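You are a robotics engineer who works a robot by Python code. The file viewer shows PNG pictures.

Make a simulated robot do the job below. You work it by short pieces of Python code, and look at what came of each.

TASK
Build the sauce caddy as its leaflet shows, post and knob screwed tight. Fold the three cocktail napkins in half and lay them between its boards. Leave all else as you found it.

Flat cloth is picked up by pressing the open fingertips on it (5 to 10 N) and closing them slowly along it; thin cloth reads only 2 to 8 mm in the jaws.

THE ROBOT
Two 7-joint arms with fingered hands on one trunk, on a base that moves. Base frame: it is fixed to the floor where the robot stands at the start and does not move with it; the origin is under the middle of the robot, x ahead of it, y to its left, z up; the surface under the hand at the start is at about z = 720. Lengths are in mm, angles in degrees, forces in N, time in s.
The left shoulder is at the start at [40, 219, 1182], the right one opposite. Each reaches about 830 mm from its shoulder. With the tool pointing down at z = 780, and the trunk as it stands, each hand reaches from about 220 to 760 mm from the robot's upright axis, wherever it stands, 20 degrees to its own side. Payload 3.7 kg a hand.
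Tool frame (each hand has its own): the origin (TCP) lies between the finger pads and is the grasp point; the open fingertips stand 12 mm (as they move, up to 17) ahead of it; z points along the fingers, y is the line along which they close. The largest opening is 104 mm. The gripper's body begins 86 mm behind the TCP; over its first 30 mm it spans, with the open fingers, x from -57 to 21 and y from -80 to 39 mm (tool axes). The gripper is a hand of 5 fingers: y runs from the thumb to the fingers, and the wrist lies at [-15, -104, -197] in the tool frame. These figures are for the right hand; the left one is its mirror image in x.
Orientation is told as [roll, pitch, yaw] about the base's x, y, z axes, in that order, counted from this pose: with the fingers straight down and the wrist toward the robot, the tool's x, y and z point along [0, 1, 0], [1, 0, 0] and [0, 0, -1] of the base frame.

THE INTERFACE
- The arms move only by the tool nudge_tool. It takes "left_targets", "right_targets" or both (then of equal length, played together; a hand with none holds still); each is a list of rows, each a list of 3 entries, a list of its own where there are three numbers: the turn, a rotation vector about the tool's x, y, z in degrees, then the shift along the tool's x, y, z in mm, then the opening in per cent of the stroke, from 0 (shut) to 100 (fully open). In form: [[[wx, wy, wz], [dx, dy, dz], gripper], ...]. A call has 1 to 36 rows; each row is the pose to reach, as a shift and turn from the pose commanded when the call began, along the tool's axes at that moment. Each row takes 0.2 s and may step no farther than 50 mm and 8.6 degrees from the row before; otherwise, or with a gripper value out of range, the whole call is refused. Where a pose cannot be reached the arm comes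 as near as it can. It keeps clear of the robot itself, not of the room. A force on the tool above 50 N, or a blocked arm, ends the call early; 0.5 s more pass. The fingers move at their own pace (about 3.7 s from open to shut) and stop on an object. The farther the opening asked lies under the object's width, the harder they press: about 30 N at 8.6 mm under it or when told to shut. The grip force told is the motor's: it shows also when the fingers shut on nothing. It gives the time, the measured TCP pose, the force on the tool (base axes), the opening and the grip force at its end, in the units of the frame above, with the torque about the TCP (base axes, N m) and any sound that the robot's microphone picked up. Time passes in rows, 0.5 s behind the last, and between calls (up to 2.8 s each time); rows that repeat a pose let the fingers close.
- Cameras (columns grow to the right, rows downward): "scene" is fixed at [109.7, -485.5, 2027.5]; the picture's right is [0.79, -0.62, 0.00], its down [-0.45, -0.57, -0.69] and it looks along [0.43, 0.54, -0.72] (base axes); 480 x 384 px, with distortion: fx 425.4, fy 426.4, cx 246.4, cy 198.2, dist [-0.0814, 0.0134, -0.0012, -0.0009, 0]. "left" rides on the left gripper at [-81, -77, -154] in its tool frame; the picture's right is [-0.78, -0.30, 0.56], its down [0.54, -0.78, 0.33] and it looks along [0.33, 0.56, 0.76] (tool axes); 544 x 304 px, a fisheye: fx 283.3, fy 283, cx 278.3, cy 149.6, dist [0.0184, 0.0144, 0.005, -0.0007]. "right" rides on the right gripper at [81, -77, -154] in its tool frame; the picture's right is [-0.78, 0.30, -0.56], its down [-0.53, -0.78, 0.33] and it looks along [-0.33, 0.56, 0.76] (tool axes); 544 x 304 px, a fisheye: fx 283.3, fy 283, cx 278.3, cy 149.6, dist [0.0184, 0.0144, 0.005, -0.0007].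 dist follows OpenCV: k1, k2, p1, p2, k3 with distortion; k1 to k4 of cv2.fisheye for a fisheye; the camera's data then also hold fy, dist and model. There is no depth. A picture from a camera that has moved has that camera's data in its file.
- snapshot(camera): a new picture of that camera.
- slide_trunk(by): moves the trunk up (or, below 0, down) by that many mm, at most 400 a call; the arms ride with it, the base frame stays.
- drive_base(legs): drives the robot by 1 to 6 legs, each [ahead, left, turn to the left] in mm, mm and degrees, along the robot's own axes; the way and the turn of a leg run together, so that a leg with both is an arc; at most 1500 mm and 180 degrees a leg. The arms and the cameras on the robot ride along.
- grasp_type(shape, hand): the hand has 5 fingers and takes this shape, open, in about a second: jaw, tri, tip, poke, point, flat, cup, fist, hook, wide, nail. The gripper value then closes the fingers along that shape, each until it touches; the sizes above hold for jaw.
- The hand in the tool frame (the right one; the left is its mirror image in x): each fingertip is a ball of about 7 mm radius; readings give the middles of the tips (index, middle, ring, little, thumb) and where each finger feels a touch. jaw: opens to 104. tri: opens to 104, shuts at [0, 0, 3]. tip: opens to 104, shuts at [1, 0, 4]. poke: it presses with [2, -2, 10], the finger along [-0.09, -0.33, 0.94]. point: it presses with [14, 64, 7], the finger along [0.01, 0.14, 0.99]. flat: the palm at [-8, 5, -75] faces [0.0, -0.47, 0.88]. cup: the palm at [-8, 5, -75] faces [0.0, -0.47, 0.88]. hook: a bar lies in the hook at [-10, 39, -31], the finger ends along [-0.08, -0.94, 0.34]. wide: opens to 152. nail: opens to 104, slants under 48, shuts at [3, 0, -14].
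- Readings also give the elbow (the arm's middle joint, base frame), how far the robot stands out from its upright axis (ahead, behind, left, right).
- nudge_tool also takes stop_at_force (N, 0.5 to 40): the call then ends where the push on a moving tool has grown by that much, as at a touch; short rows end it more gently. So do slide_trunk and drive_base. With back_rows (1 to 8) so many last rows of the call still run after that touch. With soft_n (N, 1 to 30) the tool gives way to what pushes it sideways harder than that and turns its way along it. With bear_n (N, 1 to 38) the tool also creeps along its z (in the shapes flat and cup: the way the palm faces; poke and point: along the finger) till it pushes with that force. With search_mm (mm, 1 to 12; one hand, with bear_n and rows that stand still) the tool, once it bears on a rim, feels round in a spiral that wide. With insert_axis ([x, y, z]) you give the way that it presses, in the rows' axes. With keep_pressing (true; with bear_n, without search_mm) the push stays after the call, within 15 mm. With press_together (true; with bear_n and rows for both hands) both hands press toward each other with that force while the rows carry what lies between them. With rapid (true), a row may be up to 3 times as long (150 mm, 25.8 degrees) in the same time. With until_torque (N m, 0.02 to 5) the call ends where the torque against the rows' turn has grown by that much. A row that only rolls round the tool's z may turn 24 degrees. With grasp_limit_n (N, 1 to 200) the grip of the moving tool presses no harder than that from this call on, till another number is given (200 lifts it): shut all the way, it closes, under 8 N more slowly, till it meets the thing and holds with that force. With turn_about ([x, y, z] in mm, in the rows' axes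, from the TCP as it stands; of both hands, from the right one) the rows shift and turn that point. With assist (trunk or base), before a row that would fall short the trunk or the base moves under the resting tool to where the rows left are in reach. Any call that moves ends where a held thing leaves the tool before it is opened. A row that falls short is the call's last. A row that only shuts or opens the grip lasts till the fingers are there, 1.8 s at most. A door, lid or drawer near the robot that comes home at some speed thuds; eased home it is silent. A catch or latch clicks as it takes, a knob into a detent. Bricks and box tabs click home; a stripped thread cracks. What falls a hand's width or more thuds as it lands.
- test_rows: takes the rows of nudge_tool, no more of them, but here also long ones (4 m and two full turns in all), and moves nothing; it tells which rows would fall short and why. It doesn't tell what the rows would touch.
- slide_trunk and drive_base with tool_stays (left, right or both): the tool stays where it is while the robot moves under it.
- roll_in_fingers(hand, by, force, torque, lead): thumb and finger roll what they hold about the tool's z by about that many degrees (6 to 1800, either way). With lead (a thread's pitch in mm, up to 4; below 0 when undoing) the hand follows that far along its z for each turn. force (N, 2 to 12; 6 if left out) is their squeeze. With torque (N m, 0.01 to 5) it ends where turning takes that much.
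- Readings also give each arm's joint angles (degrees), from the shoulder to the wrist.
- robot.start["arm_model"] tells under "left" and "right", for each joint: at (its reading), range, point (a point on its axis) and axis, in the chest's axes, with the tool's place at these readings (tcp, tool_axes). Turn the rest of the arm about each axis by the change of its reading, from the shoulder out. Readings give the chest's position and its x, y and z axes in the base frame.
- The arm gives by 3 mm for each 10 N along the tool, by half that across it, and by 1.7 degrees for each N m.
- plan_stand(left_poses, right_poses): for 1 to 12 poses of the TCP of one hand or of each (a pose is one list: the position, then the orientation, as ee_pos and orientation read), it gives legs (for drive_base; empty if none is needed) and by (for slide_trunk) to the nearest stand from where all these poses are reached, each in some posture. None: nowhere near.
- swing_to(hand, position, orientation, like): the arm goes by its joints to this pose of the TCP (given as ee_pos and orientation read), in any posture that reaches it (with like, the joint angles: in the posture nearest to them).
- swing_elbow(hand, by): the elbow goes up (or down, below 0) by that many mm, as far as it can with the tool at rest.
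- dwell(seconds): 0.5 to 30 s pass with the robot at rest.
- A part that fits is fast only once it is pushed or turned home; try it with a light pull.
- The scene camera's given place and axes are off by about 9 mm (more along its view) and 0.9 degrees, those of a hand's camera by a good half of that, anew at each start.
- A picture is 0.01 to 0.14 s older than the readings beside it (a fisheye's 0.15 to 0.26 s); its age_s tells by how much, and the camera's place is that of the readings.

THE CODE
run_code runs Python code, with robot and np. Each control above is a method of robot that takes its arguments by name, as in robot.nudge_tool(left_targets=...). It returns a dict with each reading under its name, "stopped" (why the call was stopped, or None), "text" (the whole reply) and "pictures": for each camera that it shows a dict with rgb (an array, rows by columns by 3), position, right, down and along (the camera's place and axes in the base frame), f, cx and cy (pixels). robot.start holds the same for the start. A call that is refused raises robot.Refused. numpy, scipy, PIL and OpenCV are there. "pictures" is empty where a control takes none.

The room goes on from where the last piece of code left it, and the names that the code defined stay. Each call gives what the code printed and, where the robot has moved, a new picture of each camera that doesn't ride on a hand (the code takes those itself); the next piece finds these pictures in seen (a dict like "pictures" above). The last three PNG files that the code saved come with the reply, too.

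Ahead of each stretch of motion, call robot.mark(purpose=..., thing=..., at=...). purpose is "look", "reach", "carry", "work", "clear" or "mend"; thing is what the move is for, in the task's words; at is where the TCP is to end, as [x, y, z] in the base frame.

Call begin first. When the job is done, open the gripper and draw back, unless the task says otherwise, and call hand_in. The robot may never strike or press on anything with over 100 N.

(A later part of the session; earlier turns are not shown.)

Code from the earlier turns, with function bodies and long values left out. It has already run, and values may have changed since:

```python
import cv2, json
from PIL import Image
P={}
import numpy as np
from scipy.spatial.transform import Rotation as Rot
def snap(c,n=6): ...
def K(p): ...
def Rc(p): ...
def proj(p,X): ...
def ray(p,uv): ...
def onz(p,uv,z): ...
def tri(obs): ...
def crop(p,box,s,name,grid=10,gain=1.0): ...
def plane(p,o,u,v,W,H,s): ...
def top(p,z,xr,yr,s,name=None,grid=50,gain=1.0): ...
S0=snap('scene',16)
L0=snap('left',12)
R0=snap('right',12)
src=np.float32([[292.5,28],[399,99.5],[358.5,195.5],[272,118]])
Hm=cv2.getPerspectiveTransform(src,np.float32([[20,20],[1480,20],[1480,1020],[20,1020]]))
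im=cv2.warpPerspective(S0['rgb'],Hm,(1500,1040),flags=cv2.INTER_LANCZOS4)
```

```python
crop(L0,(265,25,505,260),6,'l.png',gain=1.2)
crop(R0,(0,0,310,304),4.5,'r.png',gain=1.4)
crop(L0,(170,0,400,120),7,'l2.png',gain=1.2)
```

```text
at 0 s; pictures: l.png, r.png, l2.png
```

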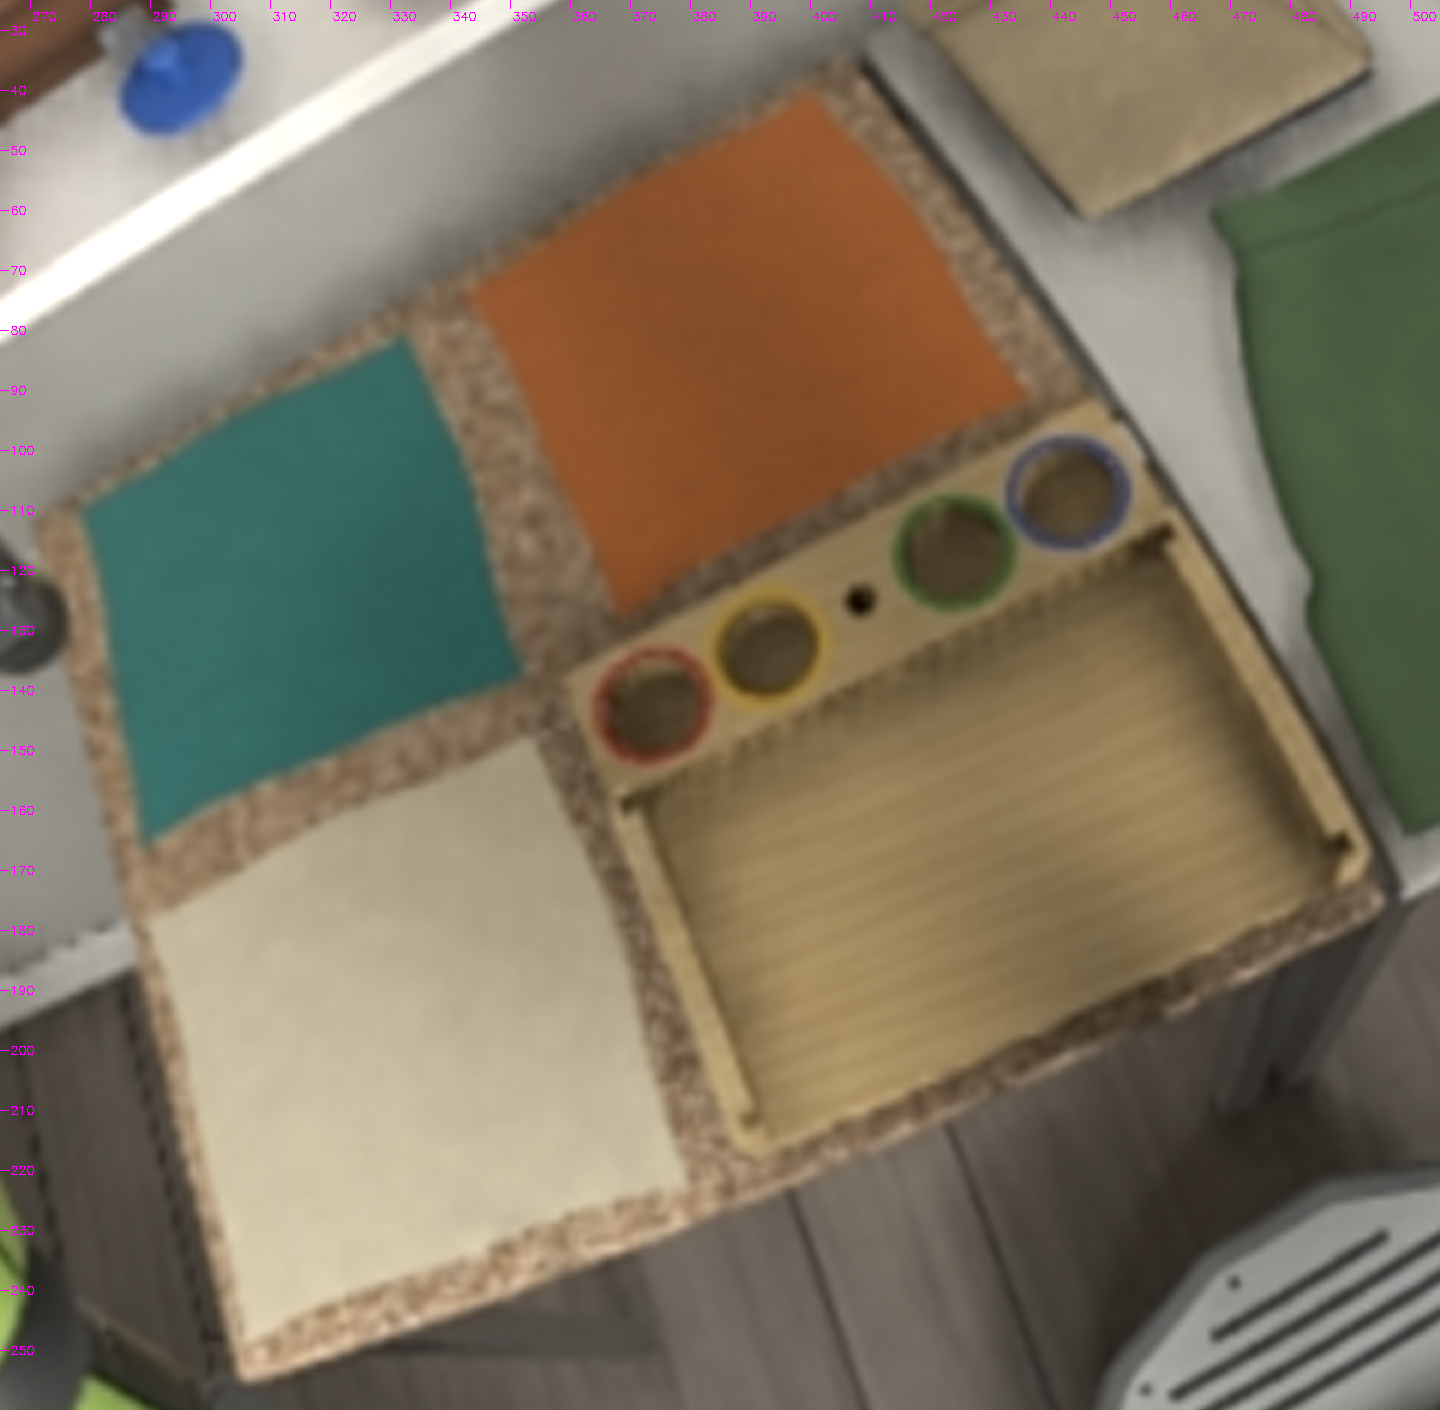

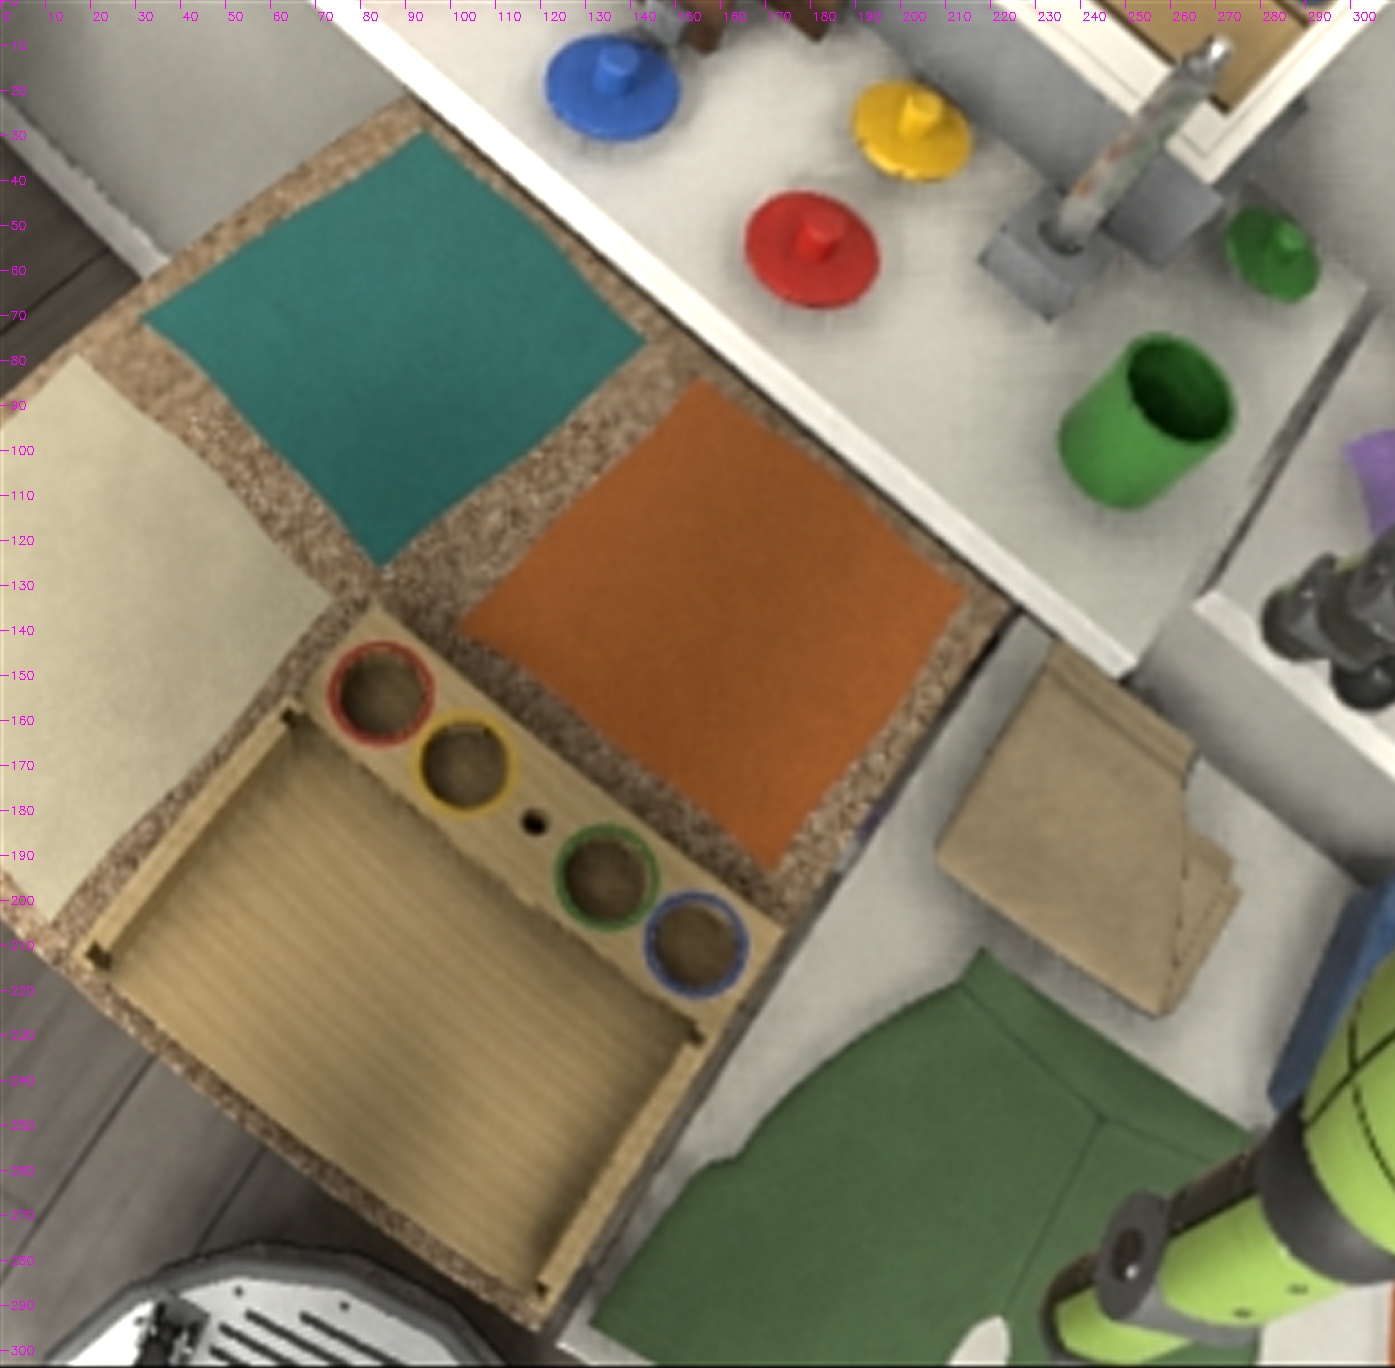

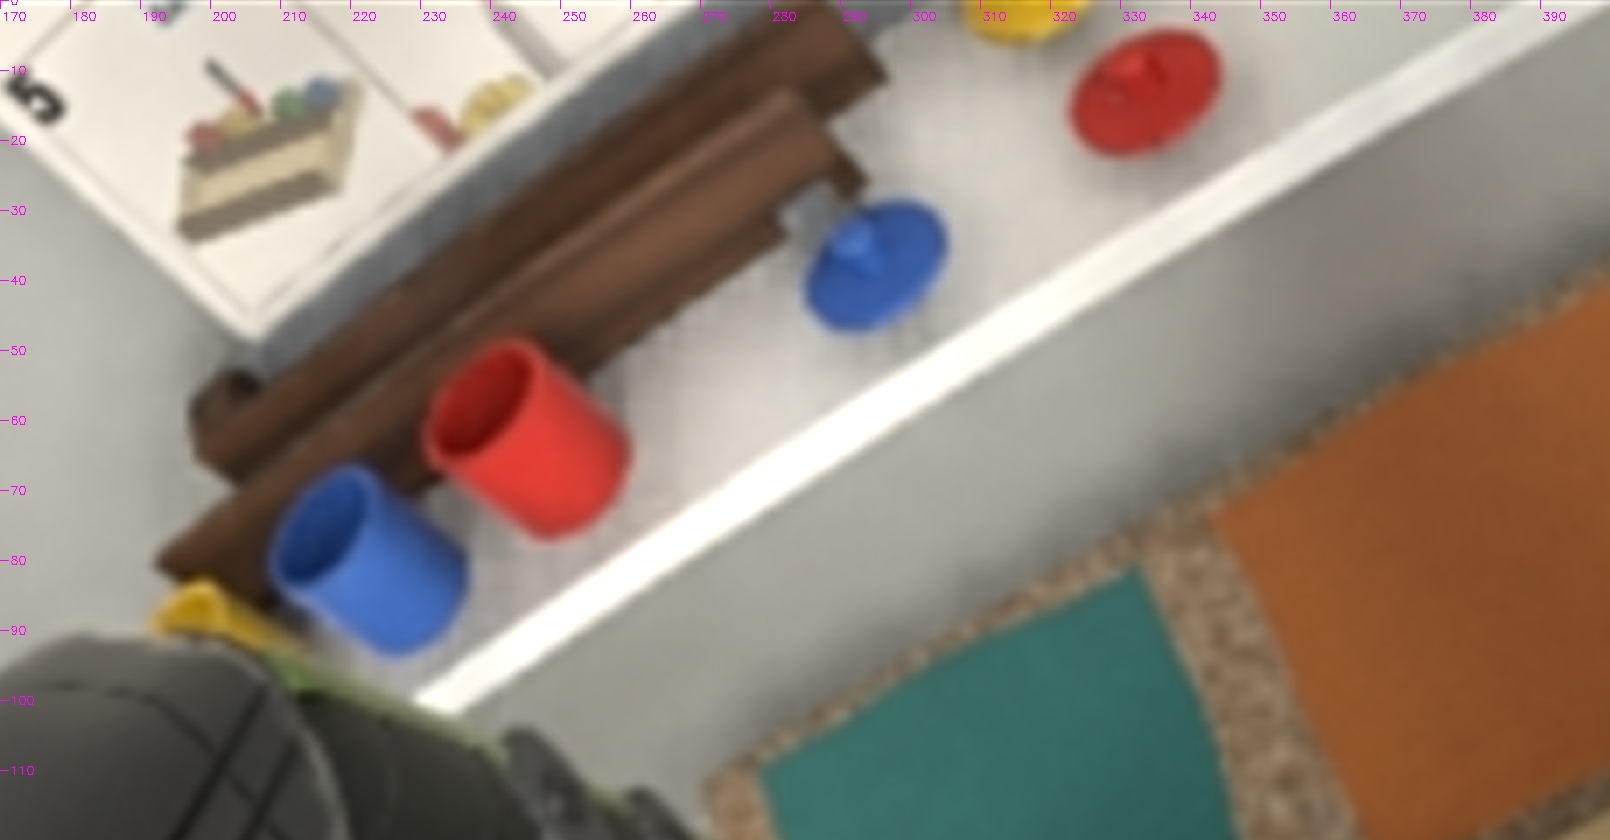

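```python
from scipy.optimize import least_squares
np.set_printoptions(precision=1,suppress=True,linewidth=160)
l=lambda x,y:('L',(265+x/6,25+y/6)); r_=lambda x,y:('R',(x/4.5,y/4.5)); l2=lambda x,y:('L',(170+x/7,y/7))
s3=lambda x,y:('S',((x+.5)/3-.5,(y+.5)/3-.5)); s7=lambda x,y:('S',(205+x/7,95+y/7))
OB={'tFL':[l(82,513),r_(424,131)],'tFR':[l(404,337),r_(646,342)],'tNR':[l(527,678),r_(381,568)],'tNL':[l(146,848),r_(141,318)],
'oFL':[l(468,293),r_(700,378)],'oFR':[l(811,92),r_(967,596),s3(1075,868)],'oNR':[l(1030,394),r_(773,873),s3(905,975)],'oNL':[l(622,616),r_(457,628)],
'cFL':[l(146,918),r_(78,353),s3(637,648)],'cFR':[l(533,738),r_(335,601)],'cNR':[l(688,1186),r_(48,925),s3(541,877)],'cNL':[l(250,1342),s3(459,728)],
'tabNL':[l(243,1381),s3(443,732)],'hole':[l(860,600),r_(534,823)],'hr':[l(653,705),r_(381,693)],'hy':[l(768,646),r_(465,763)],'hg':[l(955,552),r_(607,877)],'hb':[l(1068,492),r_(696,944)],
'sFL':[l(630,802),r_(291,716)],'sFR':[l(1163,532),r_(697,1037)],'sNL':[l(748,1119),r_(97,958),s3(558,885)],'sNR':[l(1340,843),r_(541,1290)],
'lb':[l2(852,238),r_(619,60),s7(524,585)],'lr':[l2(1130,68),r_(822,225)],'ly':[r_(924,100),s7(811,638)],'lg':[r_(1292,238),s7(1235,775)],
'cg':[r_(1181,388),s7(939,892)],'cr':[l2(482,403),s7(368,362)],'cb':[l2(322,527),s7(279,275)],'post':[r_(1217,46),s7(962,568)],
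'shelfRF':[r_(1130,668),s7(866,1150)],'leafLR':[r_(1210,183),s7(1072,705)],'leafLL':[l2(255,340),s7(470,160)],
'b1Rtop':[l2(787,92),s7(640,497)],'b1Rbot':[l2(866,183),r_(708,53),s7(628,583)],'b2Rbot':[l2(888,76),r_(820,41),s7(746,578)],'b1Ltop':[l2(156,563),s7(284,148)],
}
CAM={'L':L0,'R':R0,'S':S0}
def corr(p,x):
    q=dict(p); M=Rc(p)@Rot.from_rotvec(np.radians(x[3:6])).as_matrix().T
    q['right'],q['down'],q['along']=M; q['position']=p['position']+x[:3]; return q
names=list(OB); X0=np.array([tri([(CAM[c],uv) for c,uv in OB[n]])[0] for n in names])
tab=[n for n in names if n[0] in 'toc' and len(n)==3]
def res(x):
    C={c:corr(CAM[c],x[6*i:6*i+6]) for i,c in enumerate('LRS')}; X=x[18:].reshape(-1,3); r=[]
    for n,Xi in zip(names,X):
        for c,uv in OB[n]: r+=list((proj(C[c],Xi)[0]-uv)/0.4)
        if n in tab: r.append((Xi[2]-722)/3)
    r+=list(x[:18]/np.array([3,3,3,.35,.35,.35]*2+[6,6,6,.55,.55,.55])); return np.array(r)
sol=least_squares(res,np.r_[np.zeros(18),X0.ravel()],loss='soft_l1')
print(sol.x[:18].reshape(3,6).round(2),sol.cost)
PT=dict(zip(names,sol.x[18:].reshape(-1,3)))
for n,x0 in zip(names,X0): print(n,PT[n],x0)
Lc,Rcc,Sc=[corr(CAM[c],sol.x[6*i:6*i+6]) for i,c in enumerate('LRS')]
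```

```text
[[ 0.2  1.6 -0.8  0.8  0.8  0.4]
 [ 0.4 -1.5  2.2 -0.4 -0.2 -0.3]
 [-2.7 -0.2 -3.8 -0.1  0.8  0.3]] 32.22843689356856
tFL [955.7 428.4 721.8] [867.8 373.1 836.1]
tFR [913.4 186.4 722. ] [825.5 164.3 844.9]
tNR [668.7 230.  721.3] [629.7 206.8 817. ]
tNL [711.7 474.2 721.5] [667.1 421.5 817.5]
oFL [913.1 138.7 722. ] [823.1 123.5 847.8]
oFR [ 884.  -105.3  723.6] [ 880.3 -107.1  750.7]
oNR [638.2 -78.9 722. ] [636.4 -80.5 755. ]
oNL [665.  167.9 722.9] [623.6 151.2 825.5]
cFL [669.4 489.6 723.2] [645.7 440.1 807.3]
cFR [635.5 242.  721. ] [602.2 218.4 812.4]
cNR [385.5 276.2 720. ] [388.5 253.1 782.1]
cNL [417.9 522.  722.6] [418.6 471.8 799. ]
tabNL [401.9 538.6 712. ] [403.8 486.9 788.8]
hole [580.4  61.3 757. ] [553.3  58.4 844.7]
hr [595.9 176.4 755.3] [567.2 160.4 842.6]
hy [588.3 112.5 756.1] [560.2 103.7 844. ]
hg [576.3   9.2 751.7] [549.2  12.2 841.4]
hb [568.4 -54.1 752.3] [542.1 -43.8 842.3]
sFL [553.7 209.5 765.7] [531.  190.6 847.6]
sFR [519.7 -77.1 761.4] [500.5 -64.9 844.8]
sNL [387.8 229.  763.6] [390.9 211.2 818.9]
sNR [354.5 -58.7 757.6] [353.8 -50.6 827.2]
lb [ 731.2  171.1 1143.4] [ 734.1  167.  1154. ]
lr [ 723.2   70.5 1138.9] [ 676.4   66.5 1185.6]
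ly [ 805.3   73.7 1143.5] [ 844.2   89.8 1116.6]
lg [ 881.   -90.  1142.7] [ 911.6  -84.4 1128.5]
cg [ 727.1  -68.8 1173. ] [ 747.9  -64.4 1161.1]
cr [ 747.8  297.  1174. ] [ 765.1  294.  1179.9]
cb [ 753.4  368.4 1175.4] [ 773.9  368.2 1178.6]
post [ 788.4   -4.5 1255.6] [ 820.2    3.6 1239.3]
shelfRF [ 654.2 -112.4 1115.8] [ 667.3 -108.8 1111.9]
leafLR [ 831.8  -39.3 1175.5] [ 862.6  -31.9 1160. ]
leafLL [ 870.2  372.5 1183.6] [ 891.5  371.4 1189. ]
b1Rtop [ 784.6  159.5 1168.5] [ 797.4  153.5 1180.1]
b1Rbot [ 782.3  159.  1120.6] [ 786.   155.6 1131. ]
b2Rbot [ 825.3  130.  1120.8] [ 830.9  127.4 1129.3]
b1Ltop [ 817.7  448.  1171.9] [ 842.3  450.9 1173.1]
at 0 s; pictures: none, as the robot has not moved
```

```python
top(Lc,0,(-200,1100),(-600,1000),0.9,'t.png',grid=100,gain=1.6)
top(Sc,0,(-400,1200),(-300,1700),0.75,'t2.png',grid=100,gain=1.8)
crop(S0,(0,60,240,384),4,'s.png',grid=20,gain=1.8)
for nm,h,ps in [('board1','left',[[800,303,1160,0,0,-6.5]]),('board2','left',[[845,280,1160,0,0,-6.5]]),('knob','left',[[900,420,1150,0,0,-6.5]]),('lg','right',[[881,-90,1135,0,0,-6.5]]),
   ('slotF','left',[[537,66,775,0,0,-6.5]]),('slotN','left',[[371,85,775,0,0,-6.5]]),('nap','left',[[820,420,725,0,0,-6.5]]),('nap','right',[[800,230,725,0,0,-6.5]])]:
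    try:
        r=robot.plan_stand(**{h+'_poses':ps}); print(nm,r['text'])
    except Exception as e: print(nm,e)
```

```text
board1 legs: [[225.0, 225.0, 0.0]]
by: 0.0
board2 legs: [[225.0, 225.0, 0.0], [0.0, 0.0, -15.0]]
by: 0.0
knob legs: [[225.0, 225.0, 0.0], [0.0, 0.0, -30.0]]
by: 0.0
lg legs: [[225.0, 225.0, 0.0], [0.0, 0.0, 15.0]]
by: 0.0
slotF legs: []
by: 0.0
slotN legs: []
by: 0.0
nap legs: [[225.0, 225.0, 0.0]]
by: -100.0
nap legs: [[225.0, 225.0, 0.0]]
by: -200.0
at 0 s; pictures: scene, t.png, t2.png, s.png
```

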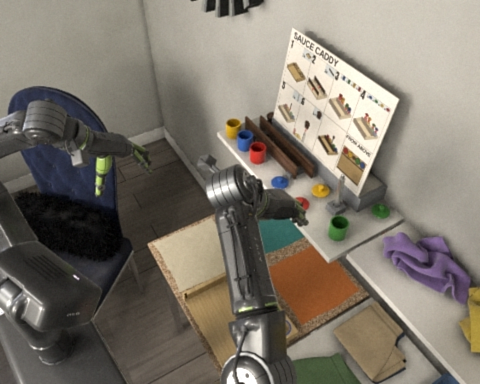

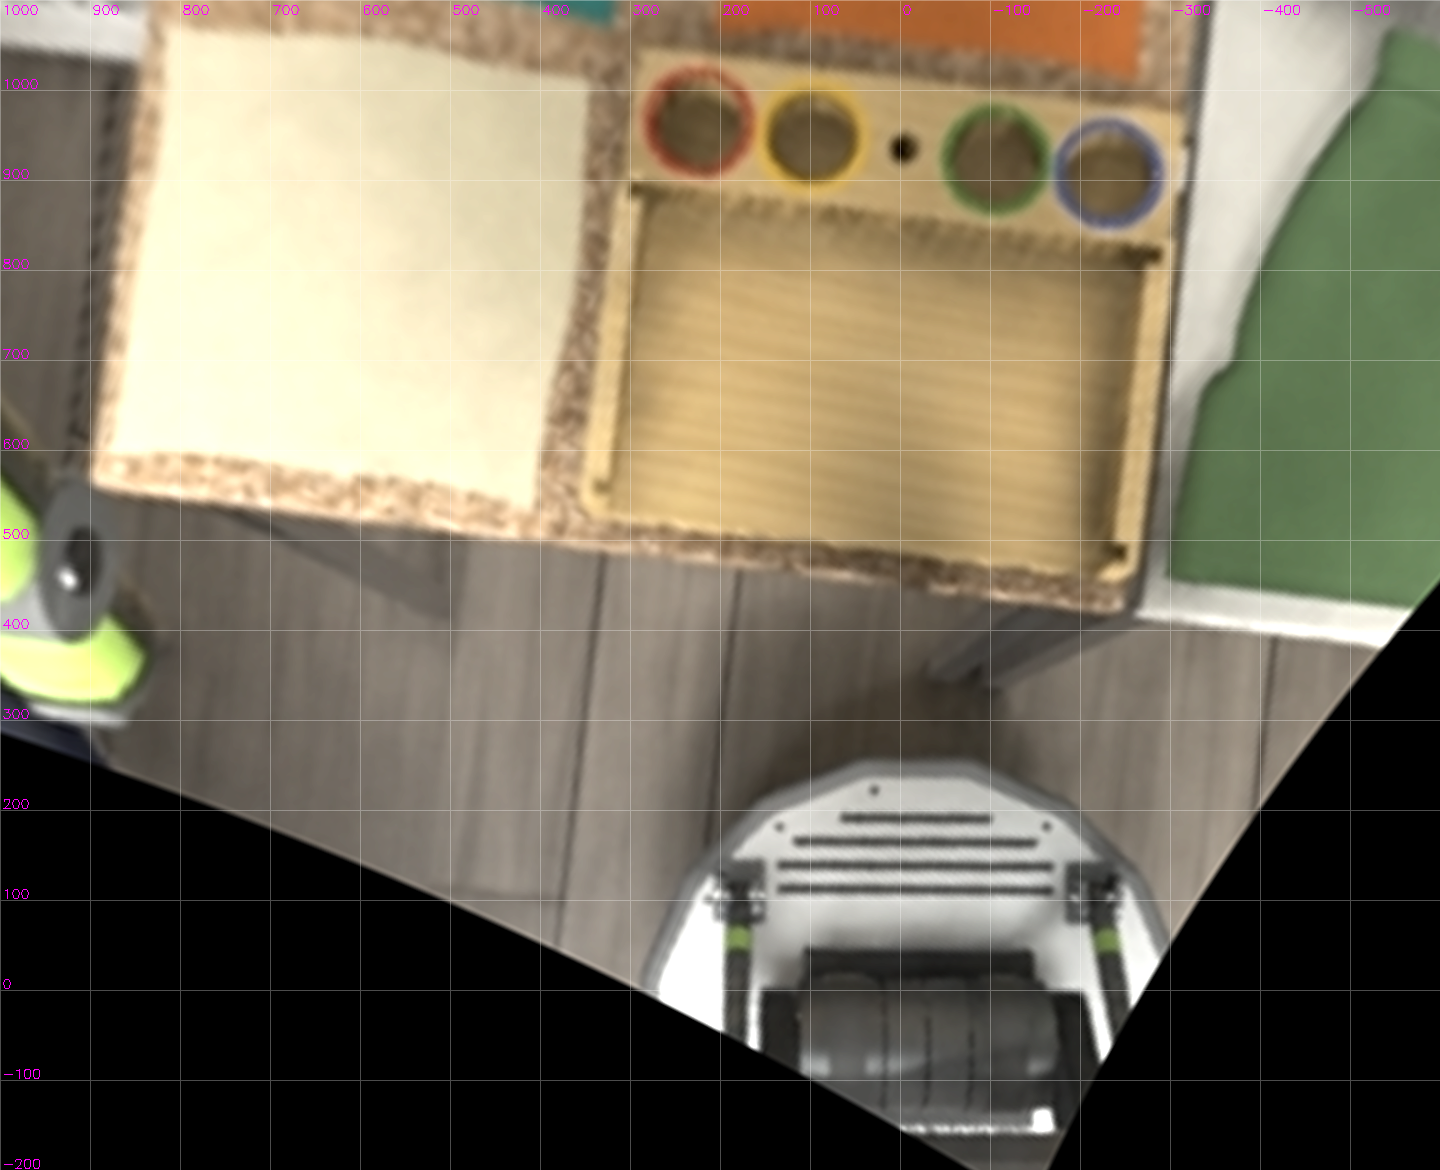

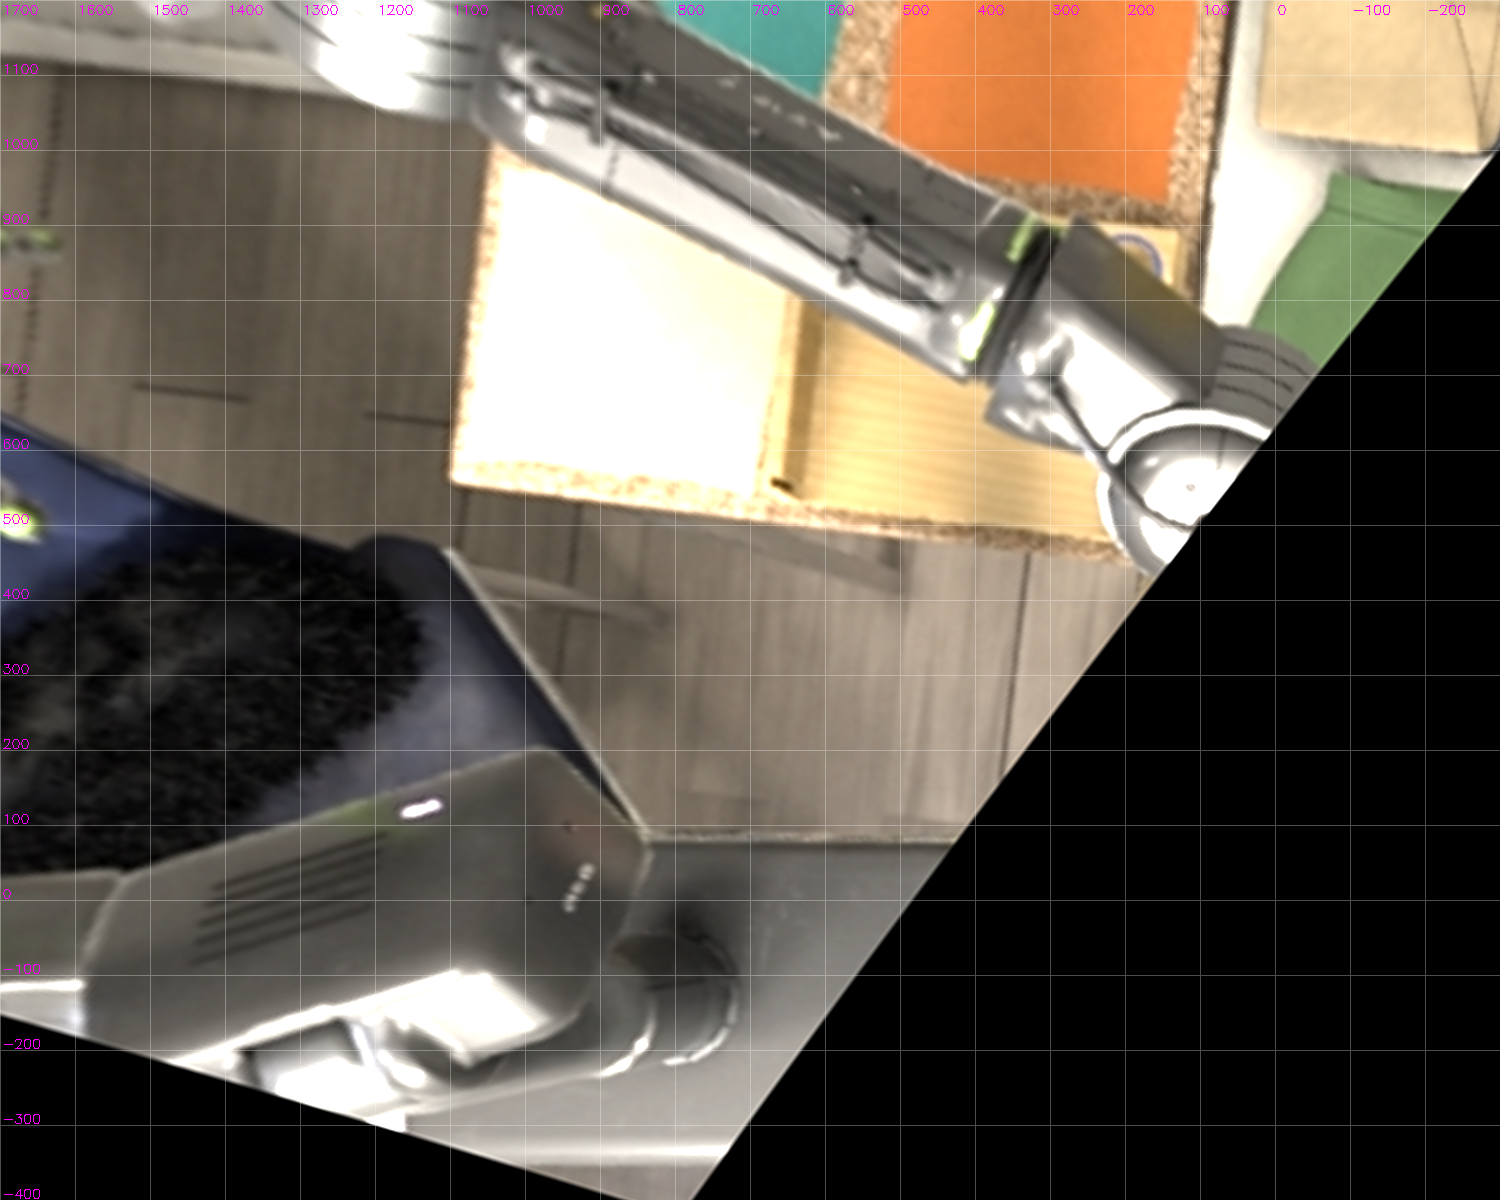

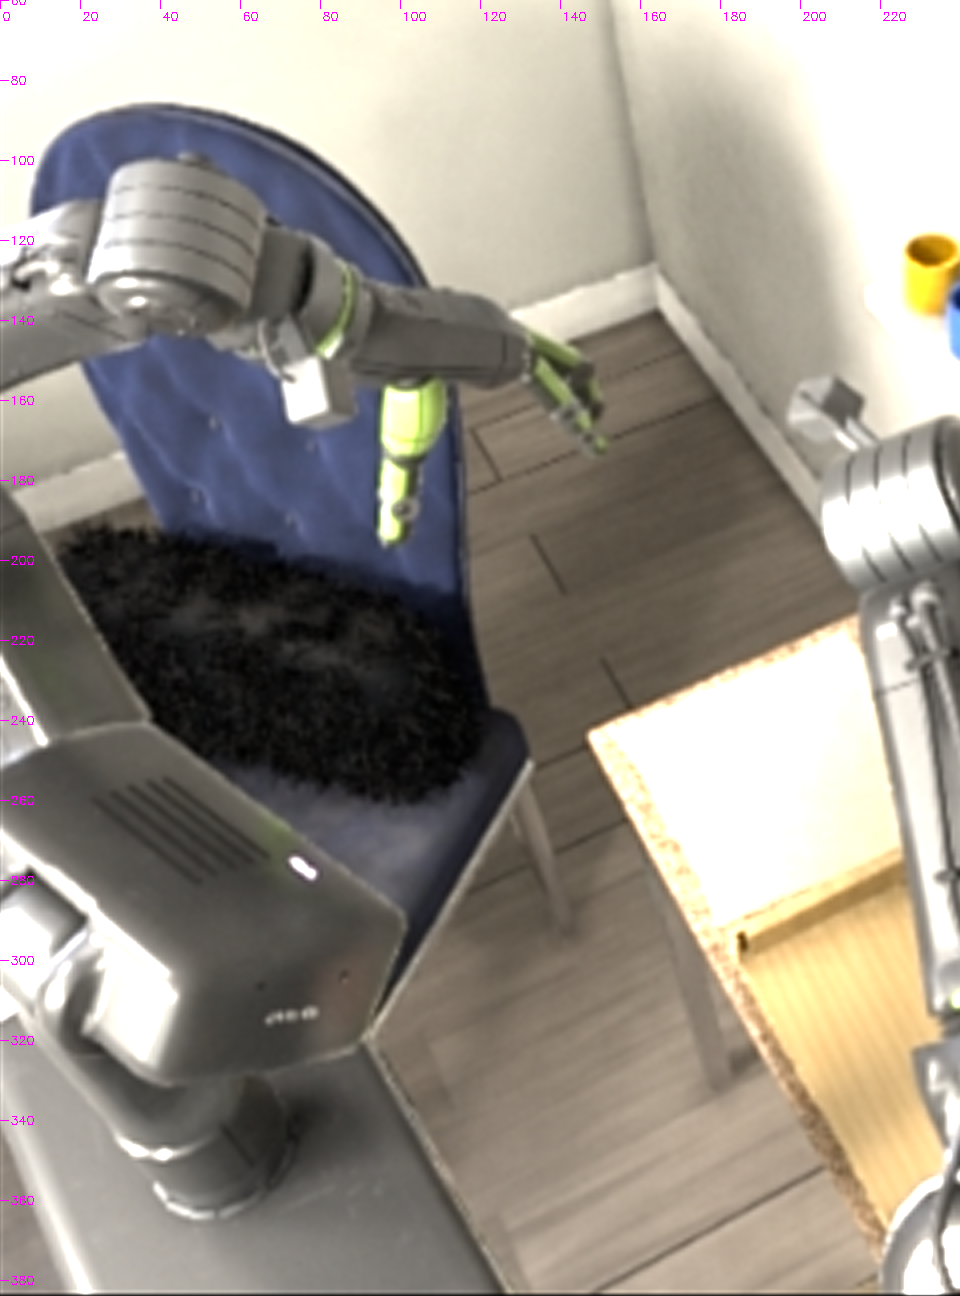

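```python
a=top(Lc,450,(-200,600),(100,1100),0.7,None,grid=100,gain=2)
b=top(Sc,450,(-200,600),(100,1100),0.7,None,grid=100,gain=2)
Image.fromarray(np.hstack([a,b])).save('t.png')
R00=np.array([[0,1,0],[1,0,0],[0,0,-1.]]).T
def o2R(o): return Rot.from_euler('xyz',o,degrees=True).as_matrix()@R00
def R2o(R): return Rot.from_matrix(R@R00.T).as_euler('xyz',degrees=True)
AM=robot.start['arm_model']
def fk(h,q,full=False):
    m=AM[h]; R=np.eye(3); t=np.zeros(3); pts=[]; axs=[]
    for i in range(7):
        p=np.array(m['point'][i]); a=np.array(m['axis'][i]); a=a/np.linalg.norm(a)
        pts.append(R@p+t); axs.append(R@a)
        Ri=Rot.from_rotvec(a*np.radians(q[i]-m['at'][i])).as_matrix()
        t=R@(p-Ri@p)+t; R=R@Ri
    P=R@np.array(m['tcp'])+t; Rt=R@np.array(m['tool_axes']).T
    return (P,Rt,np.array(pts),np.array(axs)) if full else (P,Rt)
def ik(h,P,R,q0,chest):
    cp,cR=chest; Pc=cR.T@(np.array(P,float)-cp); Rc_=cR.T@R
    lo,hi=np.array(AM[h]['range']).T
    def f(q):
        p,r=fk(h,q); return np.r_[p-Pc,200*Rot.from_matrix(r@Rc_.T).as_rotvec(),0.01*(q-q0)]
    s=least_squares(f,np.clip(q0,lo+3.1,hi-3.1),bounds=(lo+3,hi-3))
    return s.x,np.linalg.norm(s.fun[:6]),cp+fk(h,s.x,True)[2]@cR.T
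def chest_at(x,y,hd,z=1181.6): return np.array([x,y,z]),Rot.from_euler('z',hd,degrees=True).as_matrix()
ch=chest_at(225,225,-6.6)
for nm,h,P in [('board1','left',[800,303,1160]),('board1up','left',[800,303,1240]),('board2','left',[845,280,1160]),('knob','left',[900,420,1150]),('lg','right',[881,-90,1135]),('post','right',[788,-4,1240]),
  ('slotF','left',[537,66,775]),('slotF','right',[537,66,775]),('slotN','left',[371,85,775]),('slotN','right',[371,85,775]),('hb','left',[568,-54,790]),('hb','right',[568,-54,790]),('hole','left',[580,61,900]),('hole','right',[580,61,900]),('board1','right',[800,303,1160]),('board2','right',[845,280,1160]),('cb','right',[753,368,1160])]:
    q,e,pts=ik(h,P,o2R([0,0,-6.6]),np.array(AM[h]['at']),ch); print(nm,h,q,round(e,1),'elbow',pts[3])
for P in [[950,430,725],[1000,300,725],[950,0,725]]:
    print(robot.plan_stand(left_poses=[P+[0,0,-6.6]])['text'],robot.plan_stand(right_poses=[P+[0,0,-6.6]])['text'])
```

```text
board1 left [-63.  144.   83.6  91.2  81.5 -77.6  56.7] 2.0 elbow [ 546.6  579.  1302.5]
board1up left [-58.8 144.   90.   85.9  85.3 -82.6  50.7] 17.4 elbow [ 536.1  580.1 1321.8]
board2 left [-63.  144.   79.8  87.6  81.4 -67.3  54.8] 31.6 elbow [ 547.1  579.1 1301.3]
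knob left [-58.5 144.   63.5  65.3  99.  -61.2  28. ] 0.0 elbow [ 539.1  581.4 1314.8]
lg right [107.9  28.1 -95.9  52.   85.4 -68.   25.7] 0.0 elbow [ 497.  -160.7 1269. ]
post right [121.8  30.4 -93.2  73.7  87.3 -83.2  43.5] 0.0 elbow [ 461.7 -168.2 1330.8]
slotF left [-63.  144.   39.2 137.9  30.2 -34.7 127.8] 247.9 elbow [ 549.5  584.5 1288.8]
slotF right [  68.9   38.7 -120.5  130.7   10.8  -83.2  112.5] 0.0 elbow [ 452.8 -209.1 1080. ]
slotN left [-63.  144.   36.9 141.   43.8 -26.3 118.6] 277.0 elbow [ 549.4  585.  1288.2]
slotN right [  36.    34.8 -123.5  141.   -21.5 -112.   110.8] 14.1 elbow [ 368.2 -181.2  957.2]
hb left [-63.  144.   46.9 134.2  35.4 -30.8 124.6] 326.7 elbow [ 549.5  582.9 1291. ]
hb right [  73.3   63.7 -117.4  128.3   12.9  -60.3   95.5] 0.0 elbow [ 352.6 -289.6 1128.3]
hole left [-63.  144.   54.1 135.1  46.3 -41.6 116.8] 186.7 elbow [ 549.3  581.6 1293.2]
hole right [  88.1   42.8 -109.6  137.9   36.4  -84.2  103.4] 0.0 elbow [ 458.7 -226.5 1167.4]
board1 right [116.  -14.4 -96.9  48.6  84.7 -80.   64.1] 0.0 elbow [ 520.2   68.1 1313.1]
board2 right [112.8 -18.7 -97.4  31.5  85.3 -77.2  51.5] 0.0 elbow [ 522.3   90.  1294.2]
cb right [115.5 -20.  -90.   51.9  79.  -85.2  72.5] 6.1 elbow [ 513.9   98.1 1307.8]
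legs: [[225.0, 225.0, 0.0], [0.0, 0.0, -30.0]]
by: -200.0 legs: [[225.0, 225.0, 0.0], [0.0, 0.0, 60.0]]
by: -200.0
legs: [[225.0, 225.0, 0.0], [0.0, 0.0, -60.0]]
by: -100.0 legs: [[225.0, 225.0, 0.0], [0.0, 0.0, 60.0]]
by: -200.0
legs: [[225.0, 225.0, 0.0], [0.0, 0.0, -90.0]]
by: -100.0 legs: [[225.0, 225.0, 0.0], [0.0, 0.0, 30.0]]
by: -200.0
at 0 s; pictures: scene, t.png
```

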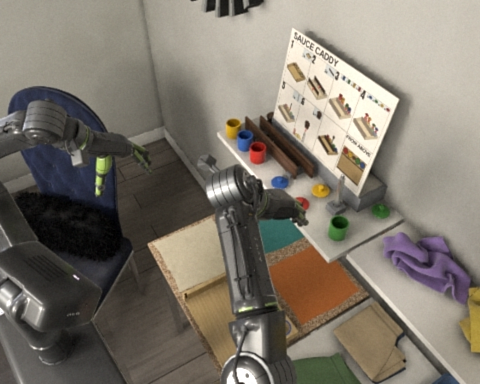

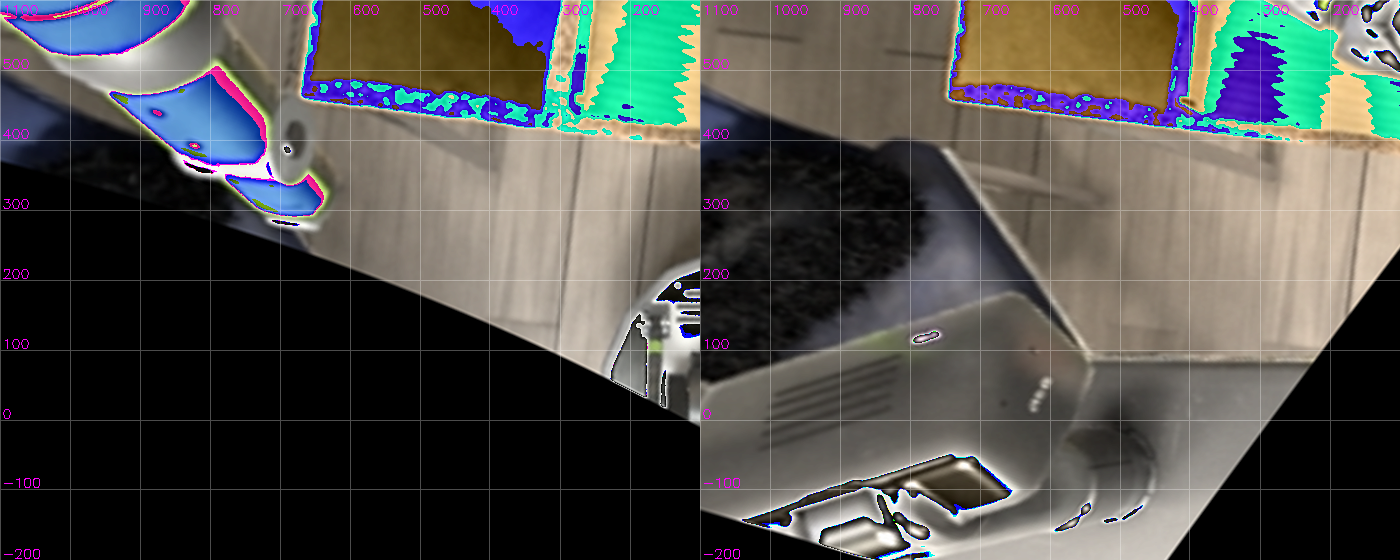

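```python
qs=np.array([110,25,-90,80,80,-80,55.])
for st in [(225,225,-6.6),(200,225,-6.6),(120,180,-6.6)]:
  ch=chest_at(*st); print(st)
  for nm,P in [('board1',[800,303,1160]),('board2',[845,280,1160]),('board2up',[830,280,1230]),('knob',[900,420,1150]),('slotF',[537,66,775]),('slotN',[371,85,775]),('slotNup',[371,85,850]),('hb',[568,-54,790]),('hole',[580,61,900])]:
    for h in ['left','right']:
        q,e,pts=ik(h,P,o2R([0,0,-6.6]),qs,ch); print('  ',nm,h,q,round(e,1),'elbow',pts[3])
ch=chest_at(2,1,0)
q0=np.array(AM['left']['at'])
q1,e,pts=ik('left',[440,240,1290],o2R([0,0,0]),np.array([150,35,-100,90,110,-95,55.]),ch); print(q1,e)
for t in np.linspace(0,1,9):
    P,R,pts,_=fk('left',q0+(q1-q0)*t,True); print(P+ch[0],R2o(R),pts[3]+ch[0])
```

```text
(225, 225, -6.6)
   board1 left [112.6  35.6 -90.1  90.6  78.2 -81.7  55.8] 0.0 elbow [ 554.8  576.2 1286.5]
   board1 right [113.  -14.2 -90.9  48.6  78.1 -83.1  63.6] 0.0 elbow [ 526.    66.6 1300.6]
   board2 left [110.9  27.7 -90.7  76.5  78.  -78.8  50.1] 0.0 elbow [ 572.6  535.1 1286.2]
   board2 right [110.9 -18.5 -91.1  31.5  78.5 -79.2  51.2] 0.0 elbow [ 525.3   89.1 1287. ]
   board2up left [117.2  25.2 -87.8  71.1  82.3 -85.3  46.1] 0.0 elbow [ 562.6  523.6 1318.3]
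   board2up right [118.4 -20.  -89.9  26.2  83.6 -83.2  46.6] 4.7 elbow [ 507.2   98.8 1321. ]
   knob left [107.8  38.5 -89.5  65.2  81.  -73.3  28. ] 0.0 elbow [ 555.8  589.6 1262.5]
   knob right [105.6 -20.  -90.   39.1  68.9 -61.7  64.7] 89.5 elbow [ 531.5   96.1 1260.7]
   slotF left [  67.3   -7.9 -113.    98.4   30.7  -92.2  118.1] 0.0 elbow [ 564.1  343.3 1055. ]
   slotF right [  62.3   41.3 -113.1  130.7    9.2  -84.2  106.4] 0.0 elbow [ 432.4 -217.4 1058.8]
   slotN left [  55.8  -20.  -122.2  109.5   29.1 -112.   136.3] 4.4 elbow [ 508.9  286.9 1009.7]
   slotN right [  36.    34.8 -123.5  141.   -21.5 -112.   110.8] 14.1 elbow [ 368.1 -181.2  957.1]
   slotNup left [  69.2  -20.  -112.8  120.4   42.7 -112.   140. ] 20.7 elbow [ 542.4  281.5 1071.6]
   slotNup right [  78.8  -15.1 -139.   141.    50.5 -112.   169. ] 67.8 elbow [ 541.4   63.1 1108.7]
   hb left [ 49.5 -20.  -90.   71.9  12.5 -88.9  90.9] 13.8 elbow [494.3 285.7 993.5]
   hb right [  66.7   65.  -109.7  128.3   13.4  -61.    91.8] 0.0 elbow [ 341.5 -291.2 1116.1]
   hole left [  86.3   -5.7 -103.1  104.3   49.   -93.   113.7] 0.0 elbow [ 593.4  350.9 1157.9]
   hole right [  82.2   44.1 -103.3  137.9   35.4  -87.    99.5] 0.0 elbow [ 451.6 -230.6 1144.8]
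(200, 225, -6.6)
   board1 left [111.7  33.2 -90.4  84.   78.1 -80.   51.8] 0.0 elbow [ 536.4  564.1 1284.8]
   board1 right [111.8 -19.1 -91.1  36.   78.3 -80.9  56.2] 0.0 elbow [ 497.6   92.6 1291.2]
   board2 left [110.   24.7 -90.8  68.6  78.3 -77.1  45.4] 0.0 elbow [ 553.6  518.8 1283.8]
   board2 right [109.4 -20.  -90.   25.8  76.9 -75.7  47.6] 10.6 elbow [ 500.7   96.7 1279.1]
   board2up left [116.2  22.1 -88.1  63.1  82.1 -83.6  41.3] 0.0 elbow [ 543.4  506.4 1316.3]
   board2up right [117.  -20.  -89.9  23.9  82.7 -79.4  44.9] 17.0 elbow [ 485.4   98.5 1314.8]
   knob left [106.7  33.7 -88.9  55.1  81.8 -72.1  22.6] 0.0 elbow [ 543.2  565.5 1262.3]
   knob right [104.3 -20.  -90.   36.6  67.7 -58.3  63.2] 101.3 elbow [ 508.1   95.9 1254.7]
   slotF left [  68.3   -6.4 -112.1   96.    31.2  -88.9  115.2] 0.0 elbow [ 543.8  351.1 1059.8]
   slotF right [  63.7   40.7 -111.1  127.    12.4  -81.   104.2] 0.0 elbow [ 413.1 -215.1 1064. ]
   slotN left [  57.5  -18.  -120.5  109.    28.7 -110.8  133.8] 0.0 elbow [ 493.6  296.1 1014.8]
   slotN right [  63.2   17.2 -144.   141.     3.1 -111.4  141.6] 10.7 elbow [ 468.3 -110.6 1029.5]
   slotNup left [  71.4  -20.  -112.6  118.6   43.7 -112.   139.1] 8.8 elbow [ 521.5  281.  1082.2]
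   slotNup right [  80.7  -13.2 -140.1  141.    47.3 -112.   169. ] 62.6 elbow [ 520.5   52.2 1117.9]
   hb left [ 52.4 -20.  -90.   68.2  15.3 -85.6  90. ] 12.7 elbow [ 478.3  284.7 1004.7]
   hb right [  67.6   62.5 -107.8  124.1   17.1  -59.5   89.5] 0.0 elbow [ 329.8 -285.8 1114.3]
   hole left [  86.5   -4.1 -103.   101.1   48.8  -90.1  110. ] 0.0 elbow [ 570.8  359.4 1159.3]
   hole right [  83.1   43.2 -102.6  133.1   37.1  -83.8   96.8] 0.0 elbow [ 430.5 -227.5 1148.6]
(120, 180, -6.6)
   board1 left [108.6  28.7 -90.   60.6  80.1 -74.5  33.3] 0.0 elbow [ 469.9  495.1 1274.4]
   board1 right [107.3 -20.  -90.   31.2  72.8 -66.3  55.2] 57.4 elbow [ 424.    51.3 1269. ]
   board2 left [106.7  15.4 -88.7  36.2  81.6 -71.9  22. ] 0.0 elbow [ 486.7  422.6 1272.8]
   board2 right [105.3 -20.  -90.   24.6  72.2 -60.6  49.7] 71.7 elbow [ 426.8   51.  1259.5]
   board2up left [113.2  10.6 -86.8  26.4  83.4 -78.2  16.2] 0.0 elbow [ 475.4  397.4 1308.1]
   board2up right [112.5 -20.  -89.9  23.7  77.8 -64.4  47.6] 75.6 elbow [ 415.    52.4 1293.9]
   knob left [104.1  14.8 -78.2   7.5  81.1 -65.1  -7.6] 18.4 elbow [ 489.9  419.3 1262.7]
   knob right [100.1 -20.  -90.   33.4  61.5 -45.4  64.8] 167.0 elbow [ 432.6   50.4 1233.7]
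   slotF left [  70.1    4.9 -108.8   94.5   30.2  -79.7  105.8] 0.0 elbow [ 479.2  366.6 1068.7]
   slotF right [  68.    28.9 -107.2  110.8   22.5  -75.8  100.3] 0.0 elbow [ 379.9 -209.  1069.6]
   slotN left [  61.9   -1.7 -116.3  115.3   23.6 -103.9  124.8] 0.0 elbow [ 453.7  333.7 1025.6]
   slotN right [  58.5   25.3 -118.7  133.6    7.7 -101.6  117.5] 0.0 elbow [ 364.  -190.2 1020.5]
   slotNup left [  72.6   -4.  -110.   123.9   36.9 -109.3  128.5] 0.0 elbow [ 475.6  317.5 1081.9]
   slotNup right [  81.4   14.  -122.9  141.    32.3 -103.   134.2] 13.1 elbow [ 431.  -138.5 1124.9]
   hb left [  73.6  -17.7 -110.4   62.7   43.1  -70.5   98.5] 0.0 elbow [ 451.2  246.7 1092.3]
   hb right [  70.2   47.6 -103.8  110.1   26.2  -60.5   86.4] 0.0 elbow [ 319.7 -287.1 1100.3]
   hole left [  86.6    6.8 -102.1   97.7   47.5  -81.6   98.7] 0.0 elbow [ 500.   373.9 1159.6]
   hole right [  85.2   30.6 -101.3  114.1   42.9  -78.4   92.4] 0.0 elbow [ 396.6 -218.9 1155. ]
[ 146.2   51.2 -104.    99.3  102.   -89.2   46.6] 0.0008593206305968096
[ 296.5  205.9 1375.5] [-0.1 -0.4 -0.2] [  34.   422.8 1426.4]
[ 288.6  308.7 1384.3] [-12.3  -4.3  12.6] [ -18.2  467.6 1371.8]
[ 285.9  383.1 1358.4] [-25.   -3.1  19.2] [ -35.4  502.8 1304.2]
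[ 305.5  414.1 1316.7] [-34.8   0.1  18.8] [ -16.2  526.1 1242.4]
[ 343.9  400.1 1282.1] [-39.7   2.7  13.1] [  30.9  536.2 1204. ]
[ 384.8  353.2 1265.9] [-38.3   3.8   5.4] [  89.9  532.8 1199.5]
[ 414.7  295.2 1264.9] [-30.4   3.9  -0.9] [ 141.8  516.8 1230.1]
[ 431.5  250.9 1272.2] [-16.8   3.1  -3.2] [ 169.8  489.9 1287.8]
[ 440.  240. 1290.] [0. 0. 0.] [ 163.5  454.3 1357.5]
at 0 s; pictures: none, as the robot has not moved
```

```python
ST={}
def show(r,keys=None):
    global ST
    ST.update({k:v for k,v in r.items() if k not in('pictures','text')}); ST['stopped']=r.get('stopped')
    if keys is None: print(r['text'])
    else:
        print('stopped:',r.get('stopped'),'t',r.get('time_s'))
        for h in keys:
            print(h,{k[len(h)+1:]:v for k,v in r.items() if k.startswith(h) })
        for k,v in r.items():
            if not k.startswith(('left','right')) and k not in ('pictures','text','stopped','time_s','chest axes','stands out'): print(k,v,end='; ')
        print()
robot.mark(purpose='reach',thing='board',at=[535,345,1374])
r=robot.drive_base(legs=[[127,197,-6.5]]); show(r)
S1=snap('scene',8);L1=snap('left',8);R1=snap('right',8)
crop(L1,(0,0,544,304),3,'l.png',grid=20);crop(R1,(0,0,544,304),3,'r.png',grid=20,gain=1.3)
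```

```text
time_s: 2.4
left_ee_pos: [457.2, 365.3, 1373.4]
left_orientation: [-0.4, -0.2, -6.6]
left_ft_force: [0.5, -0.1, -0.6]
left_ft_torque: [0.0, 0.03, -0.01]
left_width: 103.7
left_grasp_force: 0.1
left_shape: jaw
left_fingertips: [[-6.0, 58.1, 2.8], [11.4, 58.6, 4.6], [28.2, 60.2, 0.1], [42.9, 56.8, -19.1], [0.1, -58.6, 2.1]]
left_joint angles: [4.2, 137.1, 54.9, 101.5, 129.5, -91.3, 46.3]
left_elbow: [218.0, 608.1, 1426.0]
right_ee_pos: [612.1, 70.3, 1334.9]
right_orientation: [0.2, 0.3, -6.7]
right_ft_force: [0.0, 0.0, -0.1]
right_ft_torque: [0.01, -0.01, 0.0]
right_width: 103.7
right_grasp_force: 0.0
right_shape: jaw
right_fingertips: [[6.1, 57.5, 2.8], [-10.2, 58.9, 3.8], [-28.9, 58.6, -0.1], [-42.7, 56.7, -18.8], [-0.3, -58.7, 2.0]]
right_joint angles: [134.4, 20.8, -87.2, 75.8, 95.6, -97.0, 55.9]
right_elbow: [358.0, -147.9, 1395.1]
trunk travel left (down, up): [-419.0, 53.0]
robot x, y, heading: [135.6, 190.4, -6.8]
stands out: [560.0, 330.0, 500.0, 380.0]
chest position: [140.1, 193.1, 1181.5]
chest axes: [[0.9938, -0.1115, -0.0016], [0.1115, 0.9938, -0.0017], [0.0018, 0.0015, 1.0]]
at 2 s; pictures: scene, l.png, r.png
```

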